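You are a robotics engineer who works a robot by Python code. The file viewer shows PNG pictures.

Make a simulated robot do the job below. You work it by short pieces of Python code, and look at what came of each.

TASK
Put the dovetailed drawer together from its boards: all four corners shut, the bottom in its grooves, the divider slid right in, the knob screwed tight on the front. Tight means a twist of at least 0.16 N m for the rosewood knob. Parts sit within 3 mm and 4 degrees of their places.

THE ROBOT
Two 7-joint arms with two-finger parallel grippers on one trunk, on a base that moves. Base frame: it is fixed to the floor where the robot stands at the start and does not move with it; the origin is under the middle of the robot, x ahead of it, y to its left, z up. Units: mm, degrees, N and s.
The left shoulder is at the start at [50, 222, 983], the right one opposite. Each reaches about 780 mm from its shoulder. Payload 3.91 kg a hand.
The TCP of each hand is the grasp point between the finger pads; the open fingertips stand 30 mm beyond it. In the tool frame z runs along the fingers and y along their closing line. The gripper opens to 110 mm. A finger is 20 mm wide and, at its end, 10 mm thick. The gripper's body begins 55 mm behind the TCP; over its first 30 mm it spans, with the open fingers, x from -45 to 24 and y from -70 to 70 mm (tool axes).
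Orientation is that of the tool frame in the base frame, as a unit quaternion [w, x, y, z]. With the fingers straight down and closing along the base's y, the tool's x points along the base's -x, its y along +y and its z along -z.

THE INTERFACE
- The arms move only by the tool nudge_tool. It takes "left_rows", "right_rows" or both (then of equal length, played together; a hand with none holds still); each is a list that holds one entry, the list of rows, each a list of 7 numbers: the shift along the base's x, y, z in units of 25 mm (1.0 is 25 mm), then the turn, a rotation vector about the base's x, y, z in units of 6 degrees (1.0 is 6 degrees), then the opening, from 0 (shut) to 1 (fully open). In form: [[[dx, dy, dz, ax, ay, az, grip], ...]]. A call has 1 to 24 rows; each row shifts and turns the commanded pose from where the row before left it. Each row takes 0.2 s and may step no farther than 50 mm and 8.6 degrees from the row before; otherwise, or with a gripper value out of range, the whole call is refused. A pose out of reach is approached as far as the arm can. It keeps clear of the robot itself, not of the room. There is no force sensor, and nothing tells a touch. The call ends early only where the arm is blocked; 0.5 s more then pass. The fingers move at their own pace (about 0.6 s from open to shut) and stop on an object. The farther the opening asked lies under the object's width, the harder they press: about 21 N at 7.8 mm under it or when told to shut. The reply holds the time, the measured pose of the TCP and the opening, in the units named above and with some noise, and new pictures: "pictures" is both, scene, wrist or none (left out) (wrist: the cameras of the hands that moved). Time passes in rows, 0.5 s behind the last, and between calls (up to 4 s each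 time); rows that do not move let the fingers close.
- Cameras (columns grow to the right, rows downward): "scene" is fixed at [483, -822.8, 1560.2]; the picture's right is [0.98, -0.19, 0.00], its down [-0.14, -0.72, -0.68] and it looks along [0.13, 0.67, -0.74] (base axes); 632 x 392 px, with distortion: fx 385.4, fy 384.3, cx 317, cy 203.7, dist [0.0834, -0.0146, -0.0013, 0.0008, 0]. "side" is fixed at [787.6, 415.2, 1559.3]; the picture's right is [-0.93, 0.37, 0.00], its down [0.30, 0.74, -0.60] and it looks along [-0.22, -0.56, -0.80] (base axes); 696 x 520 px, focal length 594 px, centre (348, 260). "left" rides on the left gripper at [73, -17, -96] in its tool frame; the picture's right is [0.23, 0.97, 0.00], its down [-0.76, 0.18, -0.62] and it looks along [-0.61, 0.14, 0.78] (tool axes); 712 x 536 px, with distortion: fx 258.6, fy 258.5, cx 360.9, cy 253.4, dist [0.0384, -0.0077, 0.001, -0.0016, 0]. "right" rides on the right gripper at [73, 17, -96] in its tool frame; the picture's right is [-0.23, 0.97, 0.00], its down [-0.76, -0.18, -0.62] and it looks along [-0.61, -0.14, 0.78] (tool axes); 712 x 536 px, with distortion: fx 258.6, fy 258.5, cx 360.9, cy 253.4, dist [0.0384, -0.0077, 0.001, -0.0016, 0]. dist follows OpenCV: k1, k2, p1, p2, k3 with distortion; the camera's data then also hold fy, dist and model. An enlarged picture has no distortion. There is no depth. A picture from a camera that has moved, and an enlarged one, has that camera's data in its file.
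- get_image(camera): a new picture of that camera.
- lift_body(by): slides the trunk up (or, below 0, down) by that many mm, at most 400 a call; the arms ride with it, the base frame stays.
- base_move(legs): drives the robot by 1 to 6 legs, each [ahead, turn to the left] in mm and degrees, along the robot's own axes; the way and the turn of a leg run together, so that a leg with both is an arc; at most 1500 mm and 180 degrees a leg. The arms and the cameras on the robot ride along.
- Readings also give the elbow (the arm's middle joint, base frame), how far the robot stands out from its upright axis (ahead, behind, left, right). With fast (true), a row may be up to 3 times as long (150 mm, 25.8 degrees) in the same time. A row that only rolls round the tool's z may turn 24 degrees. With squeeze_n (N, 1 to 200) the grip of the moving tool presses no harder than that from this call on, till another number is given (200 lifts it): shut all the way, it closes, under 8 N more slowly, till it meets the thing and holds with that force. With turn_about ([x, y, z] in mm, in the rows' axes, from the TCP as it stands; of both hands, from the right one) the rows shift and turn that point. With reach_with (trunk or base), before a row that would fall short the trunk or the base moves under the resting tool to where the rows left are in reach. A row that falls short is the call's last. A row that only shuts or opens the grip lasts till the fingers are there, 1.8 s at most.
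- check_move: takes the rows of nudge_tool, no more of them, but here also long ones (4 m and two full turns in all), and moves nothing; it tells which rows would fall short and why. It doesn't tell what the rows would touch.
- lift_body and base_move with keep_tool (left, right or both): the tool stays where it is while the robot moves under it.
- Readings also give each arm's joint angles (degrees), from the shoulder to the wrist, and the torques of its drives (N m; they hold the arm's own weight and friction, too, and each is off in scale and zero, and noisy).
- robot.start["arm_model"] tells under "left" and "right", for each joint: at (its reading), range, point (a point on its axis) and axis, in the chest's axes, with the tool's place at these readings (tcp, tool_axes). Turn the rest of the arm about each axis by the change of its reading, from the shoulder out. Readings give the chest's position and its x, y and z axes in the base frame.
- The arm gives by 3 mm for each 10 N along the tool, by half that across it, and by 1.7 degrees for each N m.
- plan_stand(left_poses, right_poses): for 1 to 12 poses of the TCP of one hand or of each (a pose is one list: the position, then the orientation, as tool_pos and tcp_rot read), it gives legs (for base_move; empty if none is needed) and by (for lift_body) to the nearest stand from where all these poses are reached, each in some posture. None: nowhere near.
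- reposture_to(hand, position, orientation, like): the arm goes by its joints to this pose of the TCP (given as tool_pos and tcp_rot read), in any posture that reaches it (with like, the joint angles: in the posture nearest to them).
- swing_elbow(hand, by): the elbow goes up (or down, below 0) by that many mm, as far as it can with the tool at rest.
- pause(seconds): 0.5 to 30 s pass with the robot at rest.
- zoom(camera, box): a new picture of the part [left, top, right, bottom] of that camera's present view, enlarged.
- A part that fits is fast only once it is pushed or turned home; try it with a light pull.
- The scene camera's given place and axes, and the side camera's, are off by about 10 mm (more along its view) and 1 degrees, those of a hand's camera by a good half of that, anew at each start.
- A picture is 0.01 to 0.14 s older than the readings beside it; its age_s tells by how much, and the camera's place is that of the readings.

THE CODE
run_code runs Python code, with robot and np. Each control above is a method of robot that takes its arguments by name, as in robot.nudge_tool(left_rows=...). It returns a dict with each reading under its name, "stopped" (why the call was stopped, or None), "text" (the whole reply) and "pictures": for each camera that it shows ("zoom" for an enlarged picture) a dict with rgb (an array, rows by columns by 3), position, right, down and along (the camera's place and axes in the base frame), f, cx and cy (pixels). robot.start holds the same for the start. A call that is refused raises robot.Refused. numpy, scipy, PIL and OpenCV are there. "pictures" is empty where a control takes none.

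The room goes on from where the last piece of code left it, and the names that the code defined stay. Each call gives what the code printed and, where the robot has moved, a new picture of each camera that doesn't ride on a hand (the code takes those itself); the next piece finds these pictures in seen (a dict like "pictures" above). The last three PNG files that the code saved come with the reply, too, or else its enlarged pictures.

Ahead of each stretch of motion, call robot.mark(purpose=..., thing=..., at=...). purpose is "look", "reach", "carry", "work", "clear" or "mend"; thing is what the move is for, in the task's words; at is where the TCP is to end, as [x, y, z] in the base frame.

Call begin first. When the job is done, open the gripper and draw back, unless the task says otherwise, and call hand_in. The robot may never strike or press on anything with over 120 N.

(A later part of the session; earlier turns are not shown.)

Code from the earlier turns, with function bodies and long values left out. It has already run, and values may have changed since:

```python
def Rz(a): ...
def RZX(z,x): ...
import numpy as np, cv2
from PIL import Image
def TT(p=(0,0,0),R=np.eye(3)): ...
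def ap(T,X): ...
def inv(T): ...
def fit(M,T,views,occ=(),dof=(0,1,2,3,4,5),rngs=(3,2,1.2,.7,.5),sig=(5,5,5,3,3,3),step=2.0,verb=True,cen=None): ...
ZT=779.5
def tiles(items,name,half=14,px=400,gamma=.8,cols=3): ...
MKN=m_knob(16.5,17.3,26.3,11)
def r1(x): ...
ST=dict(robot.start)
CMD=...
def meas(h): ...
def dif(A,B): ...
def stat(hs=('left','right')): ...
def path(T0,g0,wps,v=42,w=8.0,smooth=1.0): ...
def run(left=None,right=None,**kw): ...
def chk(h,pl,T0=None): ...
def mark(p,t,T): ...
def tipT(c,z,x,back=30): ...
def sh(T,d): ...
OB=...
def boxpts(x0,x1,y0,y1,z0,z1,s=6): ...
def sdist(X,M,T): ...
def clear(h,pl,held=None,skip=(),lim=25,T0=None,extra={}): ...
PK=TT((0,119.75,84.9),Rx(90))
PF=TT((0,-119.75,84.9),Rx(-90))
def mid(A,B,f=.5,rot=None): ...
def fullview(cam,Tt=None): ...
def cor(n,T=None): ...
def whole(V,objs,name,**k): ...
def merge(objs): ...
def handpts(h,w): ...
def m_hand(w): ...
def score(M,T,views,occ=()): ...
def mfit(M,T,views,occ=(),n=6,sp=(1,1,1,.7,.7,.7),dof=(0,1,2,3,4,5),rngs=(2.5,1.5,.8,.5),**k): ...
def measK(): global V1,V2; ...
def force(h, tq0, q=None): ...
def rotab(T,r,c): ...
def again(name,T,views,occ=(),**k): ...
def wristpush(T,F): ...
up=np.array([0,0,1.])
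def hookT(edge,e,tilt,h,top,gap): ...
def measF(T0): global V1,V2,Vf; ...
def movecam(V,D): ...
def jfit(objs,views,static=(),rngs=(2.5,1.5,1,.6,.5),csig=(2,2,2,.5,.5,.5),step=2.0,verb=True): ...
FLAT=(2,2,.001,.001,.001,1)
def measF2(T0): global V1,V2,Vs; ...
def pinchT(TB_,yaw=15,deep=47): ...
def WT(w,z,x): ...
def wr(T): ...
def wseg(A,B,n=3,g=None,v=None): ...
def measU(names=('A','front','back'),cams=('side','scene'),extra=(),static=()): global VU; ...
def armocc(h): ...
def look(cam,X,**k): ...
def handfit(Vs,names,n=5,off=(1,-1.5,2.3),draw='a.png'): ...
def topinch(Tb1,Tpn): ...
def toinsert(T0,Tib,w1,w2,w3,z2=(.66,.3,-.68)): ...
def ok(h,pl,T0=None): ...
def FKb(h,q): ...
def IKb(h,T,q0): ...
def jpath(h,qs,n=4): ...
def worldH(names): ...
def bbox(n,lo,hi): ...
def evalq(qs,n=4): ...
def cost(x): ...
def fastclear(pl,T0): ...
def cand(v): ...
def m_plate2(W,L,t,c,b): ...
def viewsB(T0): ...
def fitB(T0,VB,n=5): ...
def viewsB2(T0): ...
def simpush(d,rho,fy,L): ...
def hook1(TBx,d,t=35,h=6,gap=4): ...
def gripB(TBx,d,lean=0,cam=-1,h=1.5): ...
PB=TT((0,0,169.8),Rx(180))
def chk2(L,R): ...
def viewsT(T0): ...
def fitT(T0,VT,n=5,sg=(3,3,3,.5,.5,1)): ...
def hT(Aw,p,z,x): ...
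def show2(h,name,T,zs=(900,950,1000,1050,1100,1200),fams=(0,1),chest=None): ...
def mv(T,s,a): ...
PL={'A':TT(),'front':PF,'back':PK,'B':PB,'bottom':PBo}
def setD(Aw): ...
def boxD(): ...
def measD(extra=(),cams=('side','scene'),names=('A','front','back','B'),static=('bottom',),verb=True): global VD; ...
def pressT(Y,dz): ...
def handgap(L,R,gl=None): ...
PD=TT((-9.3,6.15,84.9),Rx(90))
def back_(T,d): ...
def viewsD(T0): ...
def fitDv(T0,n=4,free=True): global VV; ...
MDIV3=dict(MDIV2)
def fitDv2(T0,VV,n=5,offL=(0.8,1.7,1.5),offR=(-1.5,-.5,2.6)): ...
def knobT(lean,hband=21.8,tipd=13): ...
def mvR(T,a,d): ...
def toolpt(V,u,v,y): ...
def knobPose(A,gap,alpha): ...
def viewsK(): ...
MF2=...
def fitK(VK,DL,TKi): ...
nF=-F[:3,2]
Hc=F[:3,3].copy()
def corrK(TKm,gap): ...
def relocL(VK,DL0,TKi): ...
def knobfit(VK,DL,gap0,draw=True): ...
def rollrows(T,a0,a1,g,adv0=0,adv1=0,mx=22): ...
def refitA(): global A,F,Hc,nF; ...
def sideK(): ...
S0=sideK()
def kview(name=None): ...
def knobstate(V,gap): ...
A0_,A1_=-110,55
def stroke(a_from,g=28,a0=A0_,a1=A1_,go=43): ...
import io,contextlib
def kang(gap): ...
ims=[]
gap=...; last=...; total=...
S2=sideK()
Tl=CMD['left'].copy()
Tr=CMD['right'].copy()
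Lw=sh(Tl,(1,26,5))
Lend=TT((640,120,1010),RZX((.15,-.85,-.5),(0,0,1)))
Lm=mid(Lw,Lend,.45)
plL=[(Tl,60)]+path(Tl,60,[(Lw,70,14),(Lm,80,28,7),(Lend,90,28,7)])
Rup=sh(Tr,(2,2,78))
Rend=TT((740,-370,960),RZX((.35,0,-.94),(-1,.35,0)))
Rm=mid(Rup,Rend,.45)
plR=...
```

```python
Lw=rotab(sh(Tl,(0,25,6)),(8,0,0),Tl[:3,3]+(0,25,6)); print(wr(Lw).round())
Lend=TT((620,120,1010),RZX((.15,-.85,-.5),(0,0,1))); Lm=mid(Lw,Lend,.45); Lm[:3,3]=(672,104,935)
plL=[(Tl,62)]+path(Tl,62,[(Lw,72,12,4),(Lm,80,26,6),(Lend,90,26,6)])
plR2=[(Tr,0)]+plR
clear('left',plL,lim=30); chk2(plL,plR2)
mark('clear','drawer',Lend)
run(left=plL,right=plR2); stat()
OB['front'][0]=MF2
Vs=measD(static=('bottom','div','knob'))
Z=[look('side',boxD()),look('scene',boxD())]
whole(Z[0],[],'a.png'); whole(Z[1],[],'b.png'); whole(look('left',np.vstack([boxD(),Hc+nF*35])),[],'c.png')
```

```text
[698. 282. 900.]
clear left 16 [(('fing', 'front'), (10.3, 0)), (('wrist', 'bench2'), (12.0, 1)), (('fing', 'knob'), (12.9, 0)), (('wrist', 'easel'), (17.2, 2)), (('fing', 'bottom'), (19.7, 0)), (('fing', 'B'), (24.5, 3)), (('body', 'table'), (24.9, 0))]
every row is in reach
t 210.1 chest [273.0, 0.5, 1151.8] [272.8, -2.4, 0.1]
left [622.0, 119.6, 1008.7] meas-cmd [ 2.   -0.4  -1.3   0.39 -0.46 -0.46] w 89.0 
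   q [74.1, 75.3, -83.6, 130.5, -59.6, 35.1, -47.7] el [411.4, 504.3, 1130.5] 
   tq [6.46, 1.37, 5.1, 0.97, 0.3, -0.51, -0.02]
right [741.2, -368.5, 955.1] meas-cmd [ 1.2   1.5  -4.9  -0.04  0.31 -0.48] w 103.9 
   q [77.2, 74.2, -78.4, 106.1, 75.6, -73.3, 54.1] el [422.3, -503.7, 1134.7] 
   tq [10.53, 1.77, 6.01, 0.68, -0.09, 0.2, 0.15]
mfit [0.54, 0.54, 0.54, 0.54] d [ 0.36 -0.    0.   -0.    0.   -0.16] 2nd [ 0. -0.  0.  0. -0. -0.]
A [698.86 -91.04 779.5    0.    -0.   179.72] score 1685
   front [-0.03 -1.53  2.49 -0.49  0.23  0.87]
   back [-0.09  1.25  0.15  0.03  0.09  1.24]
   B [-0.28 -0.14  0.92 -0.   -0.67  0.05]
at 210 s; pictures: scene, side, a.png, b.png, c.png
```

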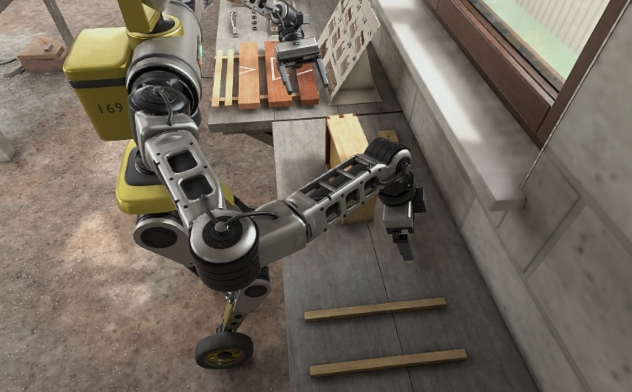

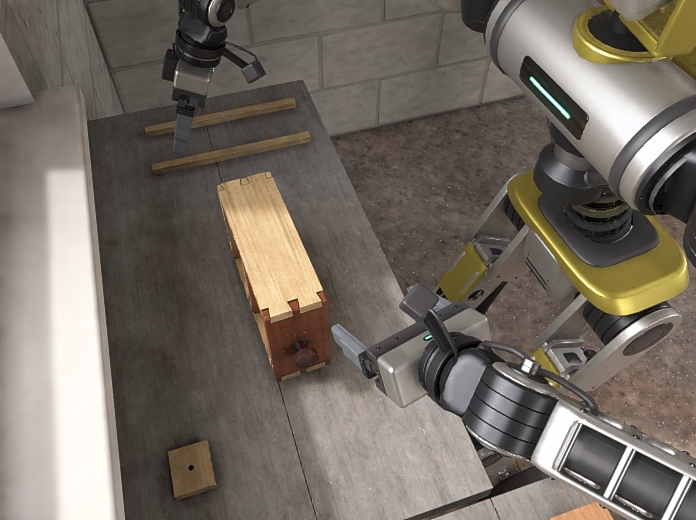

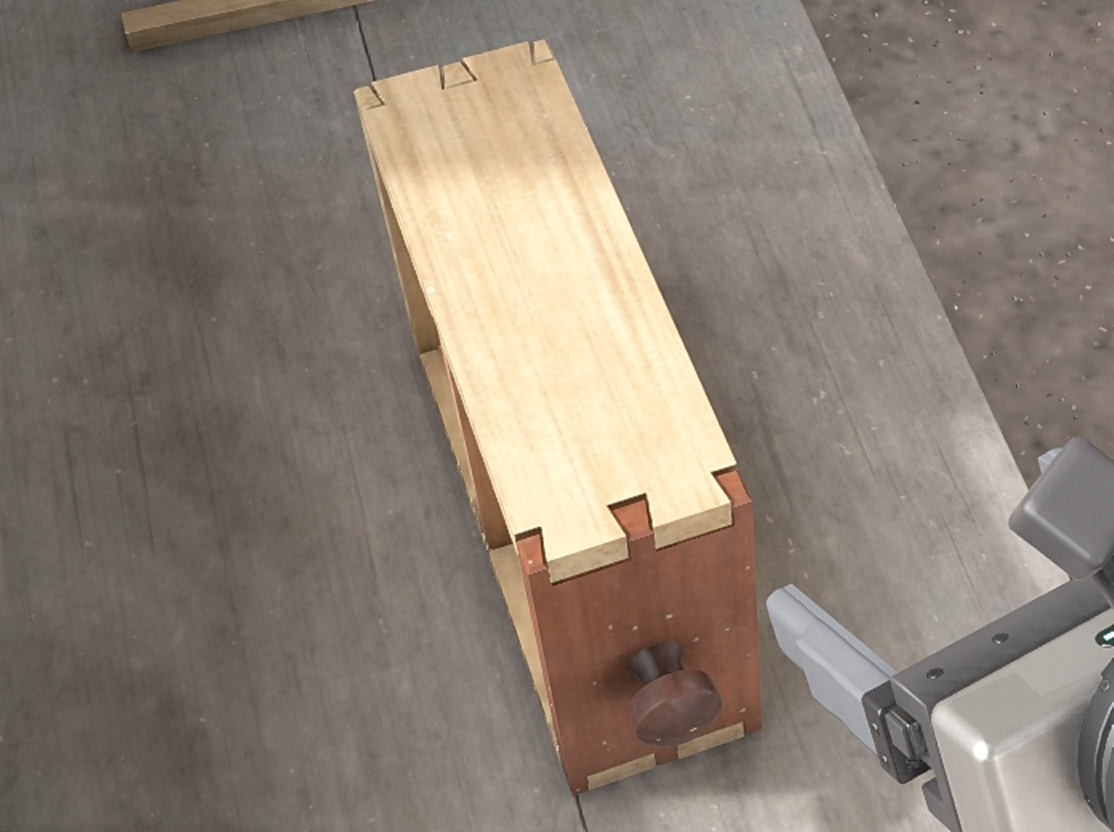

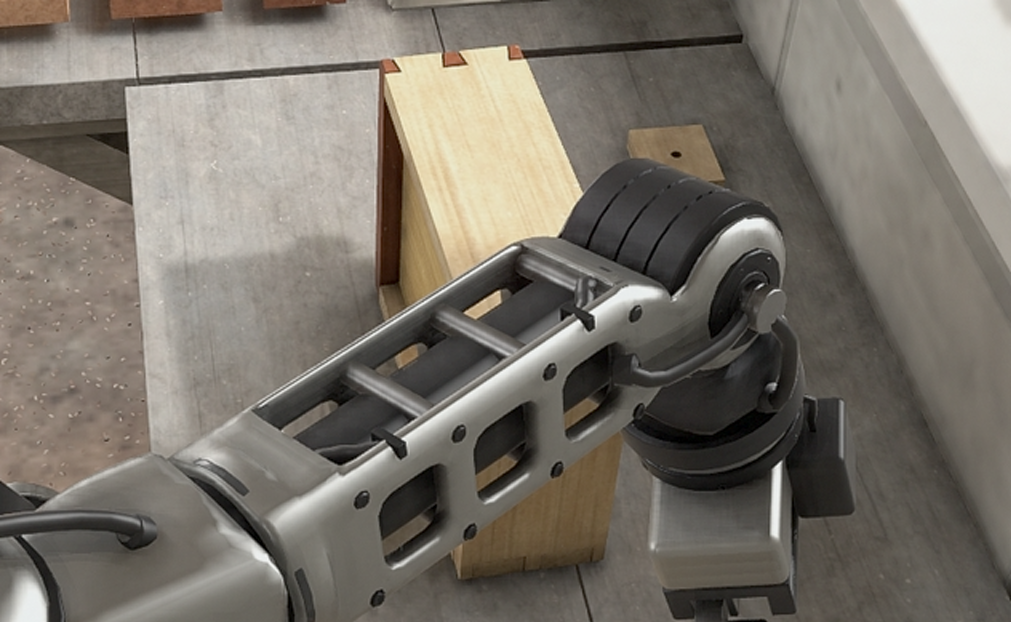

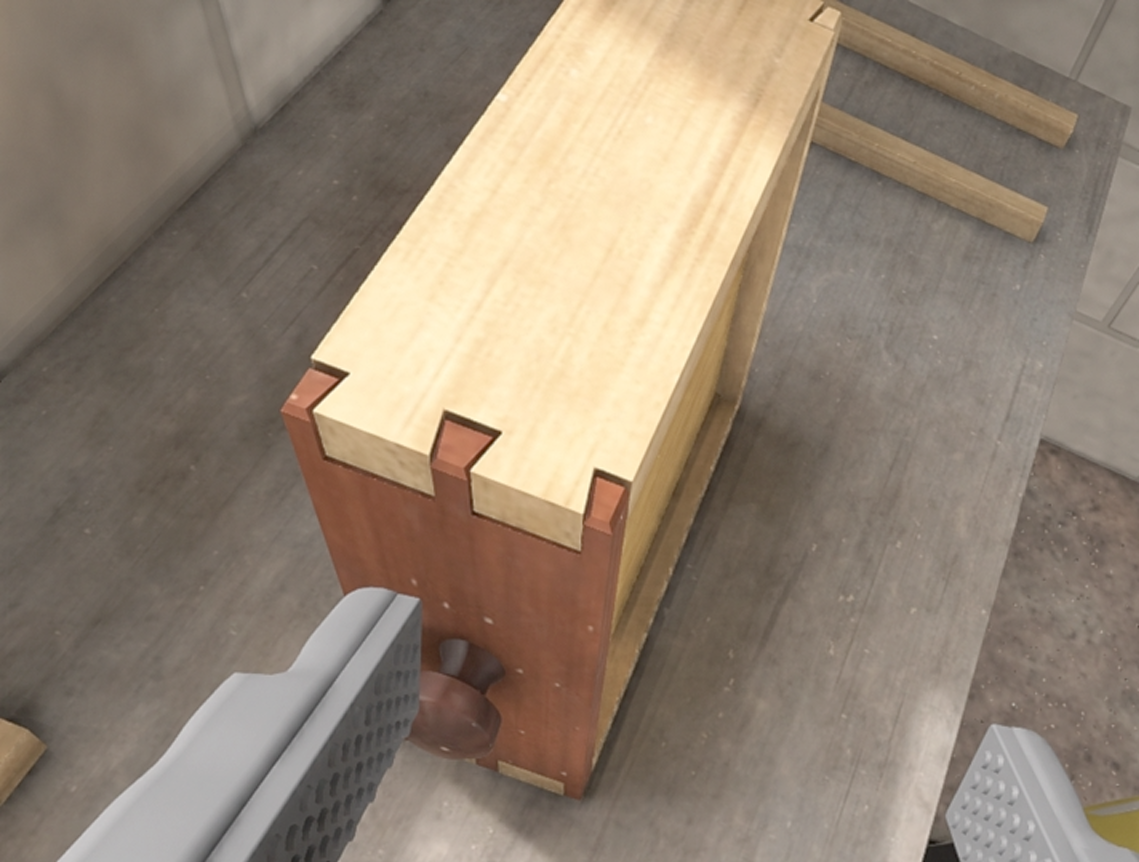

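```python
A=TT((698.86,-91.4,ZT),Rz(179.75)); setD(A); OB['front'][1]=A@sh(PF,(0,-.5,0)); OB['back'][1]=A@sh(PK,(0,.3,0))
Xft=ap(A,[(x,y,z) for x in (-42,42) for y in (-104,-122) for z in (150,172)]); Xfb=ap(A,[(x,y,z) for x in (-42,42) for y in (-104,-122) for z in (0,20)])
Xkt=ap(A,[(x,y,z) for x in (-42,42) for y in (104,122) for z in (150,172)]); Xkb=ap(A,[(x,y,z) for x in (-42,42) for y in (104,122) for z in (0,20)])
Xdv=ap(A,[(x,y,z) for x in (-45,-25) for y in (-15,15) for z in (0,170)])
VZ=[look('side',Xft),look('side',Xfb),look('side',Xkt),look('scene',Xkb),look('scene',Xft),look('side',Xdv),look('left',np.vstack([Xft,Xfb])),look('left',Xft),look('left',ap(A,[(x,y,z) for x in (-25,25) for y in (-120,-155) for z in (65,105)]))]
Mfr=merge([OB[k] for k in ('front','A','B','back')]); out=[]; rng=np.random.default_rng(3); Tt=VZ[6]['Tt']
for i in range(8):
    D=fit(Mfr,TT(np.array([1.5,0,-1.5])+rng.normal(size=3)*1.3*(i>0)),VZ[6:8],occ=[OB['bottom'],OB['knob']],cen=Tt[:3,3],rngs=(2.5,1.5,1,.6),sig=(2,2,2,.5,.5,.5),verb=False); out.append((score(Mfr,D,VZ[6:8]),inv(D)))
out.sort(key=lambda a:-a[0]); DL=out[0][1]; print(round(out[0][0],2),dif(DL@Tt,Tt))
W=VZ[:6]+[movecam(V,DL) for V in VZ[6:]]
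sg=(.7,.7,.5,.4,.4,.6)
Ts,Vs,sc=jfit([[OB['A'][0],A,FLAT],[MF2,OB['front'][1],sg],[OB['back'][0],OB['back'][1],sg],[OB['B'][0],OB['B'][1],sg],[MKN,TT(ap(A,(0,-120.3,84.9)),RZX(-A[:3,1],up)),(1,1,1,.5,.5,.5)]],W,static=[OB['bottom'],OB['div']],rngs=(1.2,.8,.5,.4),csig=(1,1,1,.3,.3,.3),step=1.2,verb=False)
for n,T in zip(('front','back','B'),Ts[1:4]): print(n,dif(inv(Ts[0])@T,PL[n]))
print('knob base in front frame',(inv(Ts[1])@Ts[4])[:3,3].round(2))
tiles([(Vs[0],Xft.mean(0),[]),(Vs[1],Xfb.mean(0),[]),(Vs[2],Xkt.mean(0),[]),(Vs[3],Xkb.mean(0),[]),(Vs[5],Xdv.mean(0),[]),(Vs[7],Xft.mean(0),[])],'a.png',half=48,px=500)
tiles([(Vs[8],Hc+nF*8,[]),(Vs[8],Hc+nF*8,[[MKN,Ts[4]]]),(Vs[5],ap(A,(-40,0,14)),[[MDIV3,Ts[0]@PD]]),(Vs[5],ap(A,(-40,0,14)),[])],'b.png',half=24,px=500,cols=2)
```

```text
0.55 [-0.27  0.93  1.69 -0.63  0.25  0.16]
front [ 0.17 -0.96  1.65 -0.5   0.07  0.45]
back [-0.29 -2.72  0.67  3.49 -0.22  0.27]
B [-0.01  0.55  0.12  0.05 -0.01  0.09]
knob base in front frame [0.12 3.24 0.73]
at 210 s; pictures: a.png, b.png
```

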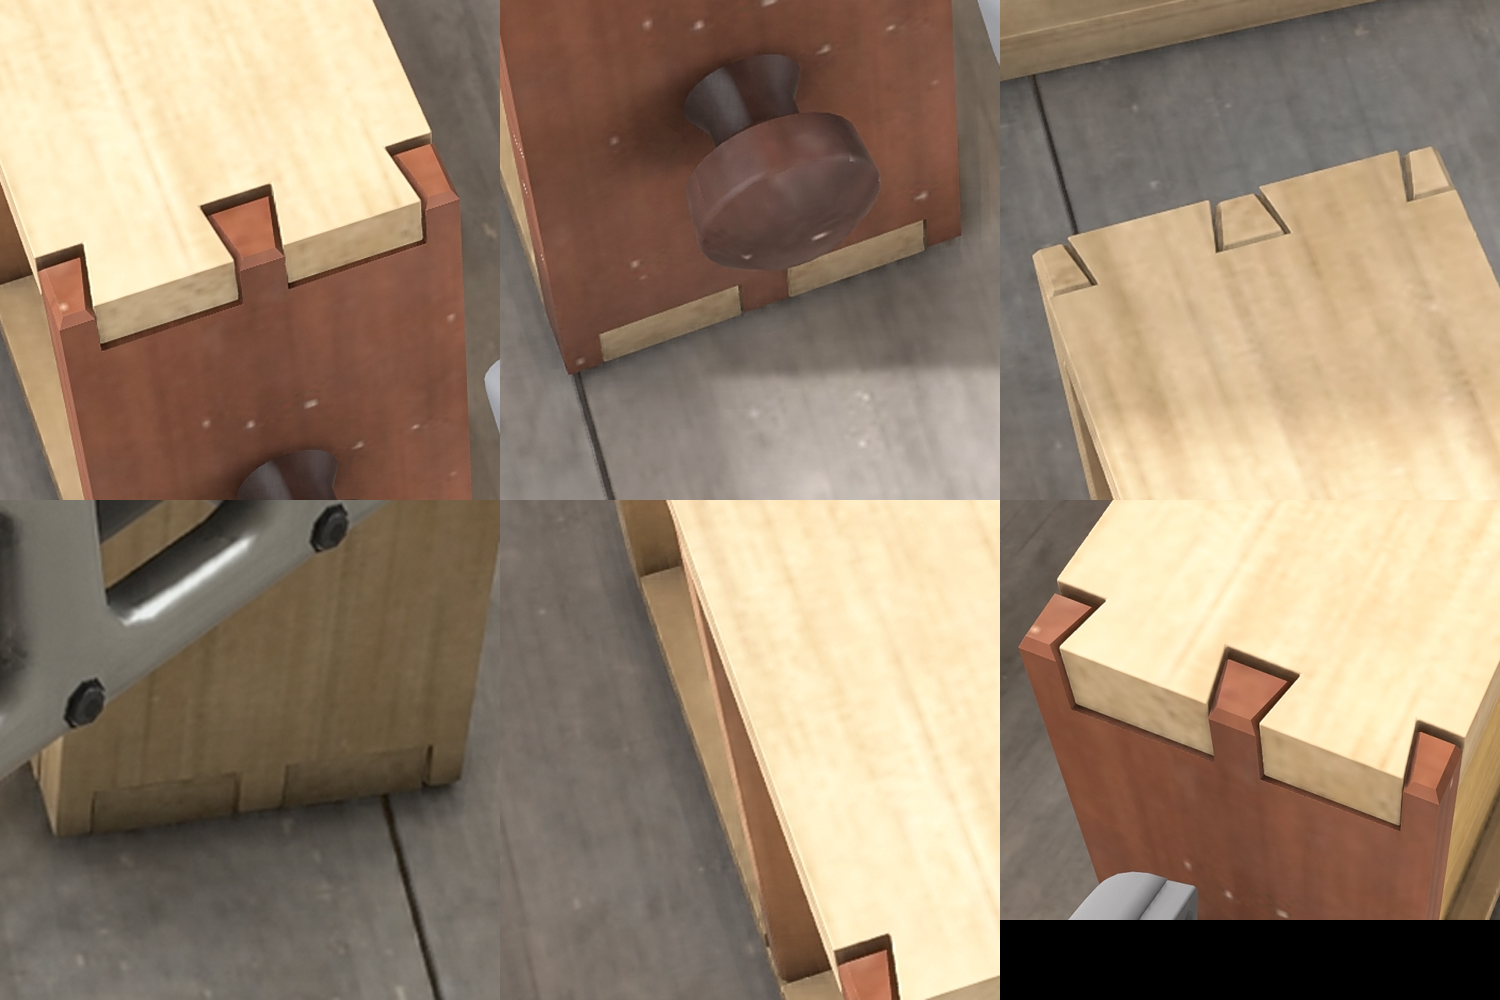

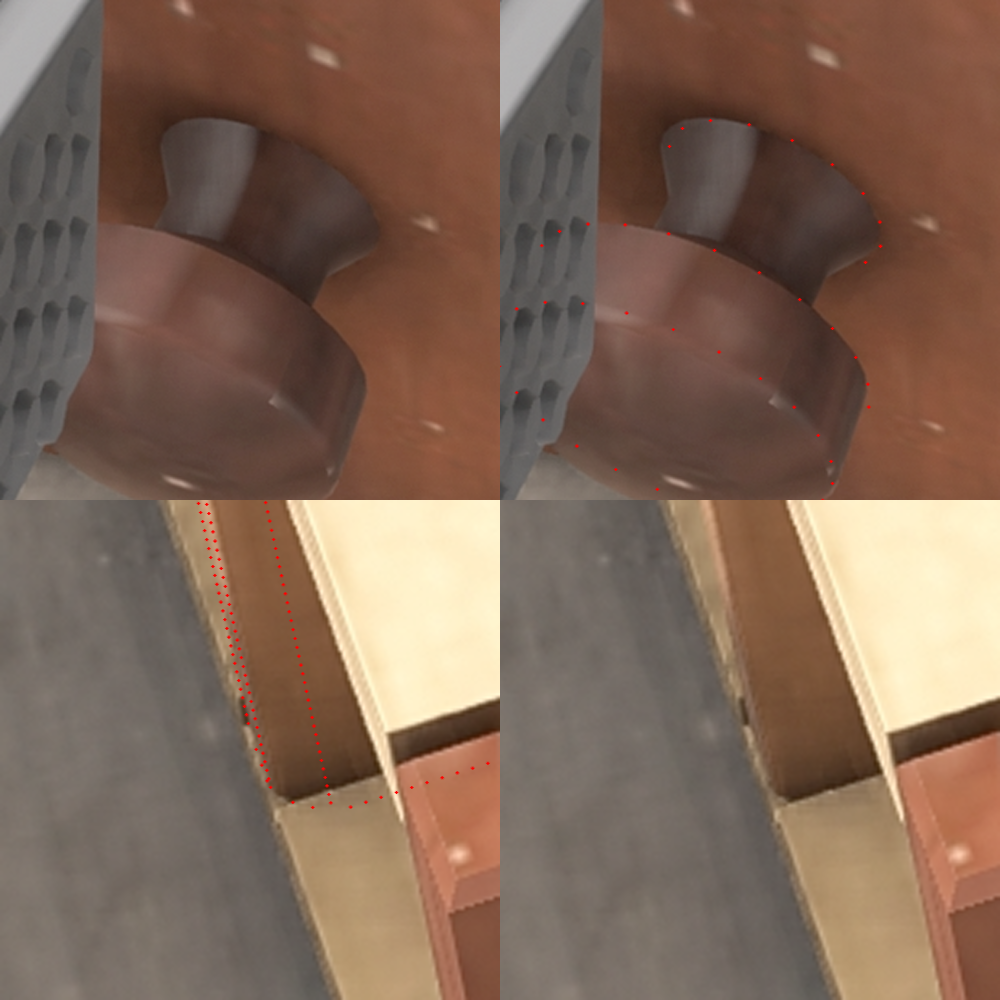

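```python
P0=robot.start['pictures']['scene']['rgb']; P1=robot.get_image(camera='scene')['pictures']['scene']['rgb']
b=(190,0,420,150)
im=np.vstack([cv2.resize(np.ascontiguousarray(P[b[1]:b[3],b[0]:b[2]]),None,fx=4,fy=4,interpolation=cv2.INTER_CUBIC) for P in (P0,P1)])
Image.fromarray(im).save('a.png')
Q0=robot.start['pictures']['side']['rgb']; Q1=robot.get_image(camera='side')['pictures']['side']['rgb']
Image.fromarray(np.hstack([Q0,Q1])).save('b.png')
# constrained check: parts rest on their shoulders, so only the in-and-out play is free
sgf=(.4,1.5,.01,1,.01,.8)
for T0f in (0,-1):
    Ts,Vs,sc=jfit([[OB['A'][0],A,FLAT],[MF2,A@sh(PF,(0,T0f-.3,0)),(1.5,1.5,.001,.8,.001,.8)],[OB['B'][0],A@PB,(.5,.7,1,.4,.3,.3)],[MKN,TT(ap(A,(0,-120.6,84.9)),RZX(-A[:3,1],up)),(.5,1,.001,.01,.01,.01)]],W,static=[OB['bottom'],OB['div'],OB['back']],rngs=(1,.7,.5,.4),csig=(1,1,1,.3,.3,.3),step=1.2,verb=False)
    print(round(sc),'front',dif(inv(Ts[0])@Ts[1],PF),'B',dif(inv(Ts[0])@Ts[2],PB),'knob',(inv(Ts[1])@Ts[3])[:3,3].round(2))
```

```text
5787 front [ 0.13 -0.77  0.01 -0.15 -0.    0.54] B [-0.06  0.53  0.14  0.04 -0.06  0.05] knob [-0.01  0.01 -0.05]
5821 front [ 0.13 -0.77  0.01 -0.16 -0.    0.53] B [-0.06  0.54  0.14  0.04 -0.06  0.05] knob [-0.19  0.01  1.07]
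at 210 s; pictures: a.png, b.png
```

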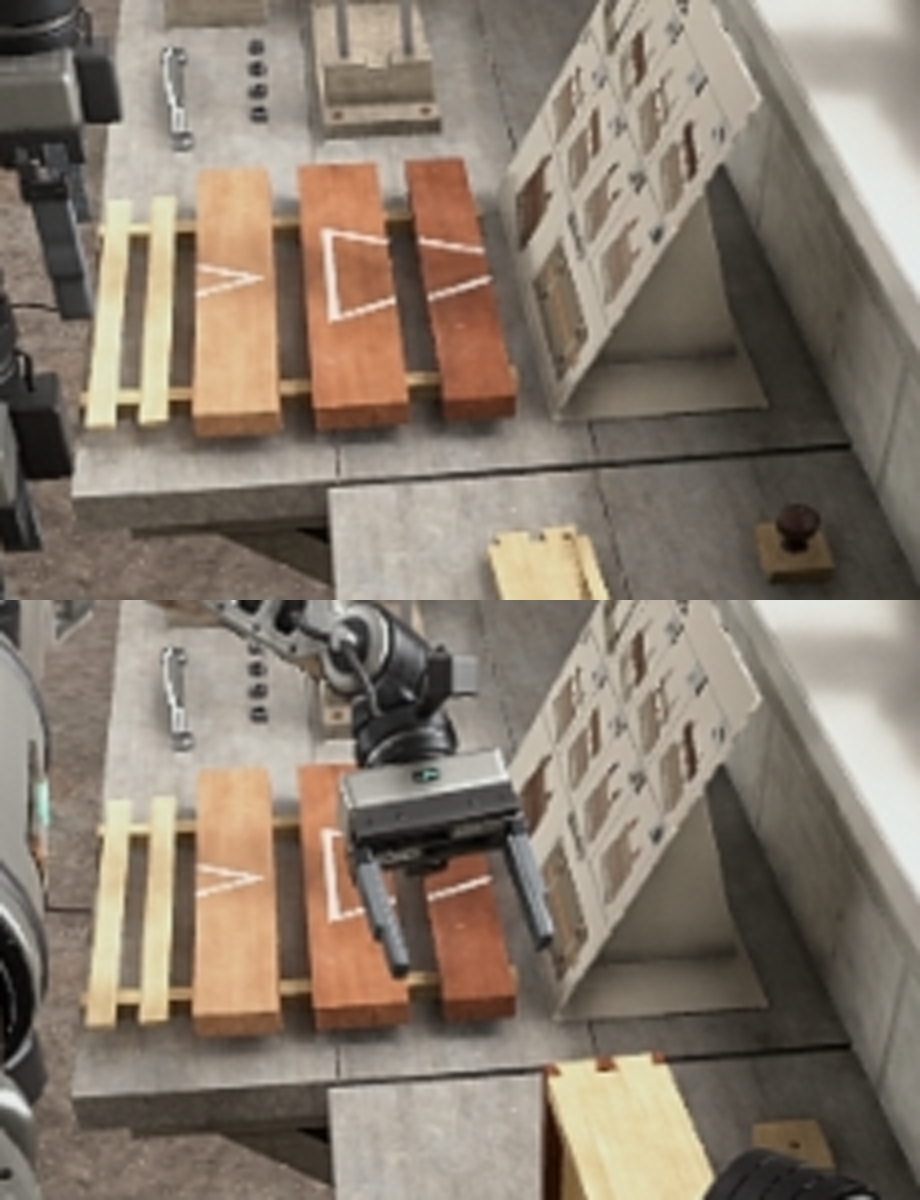

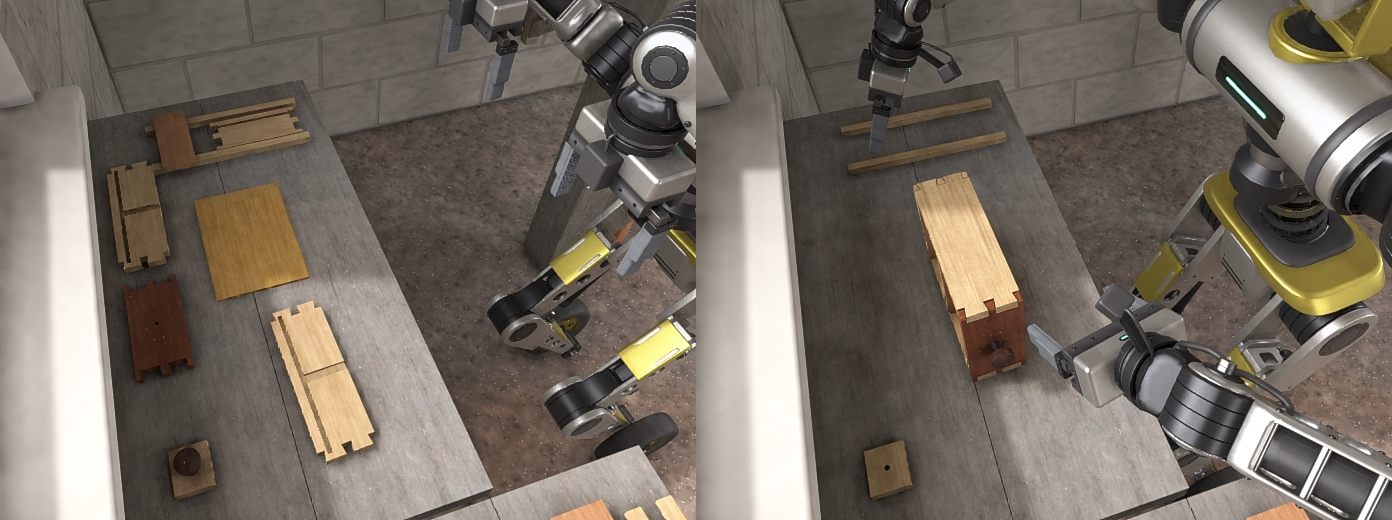

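Request:
hand_in()

```text
Handed in.
```

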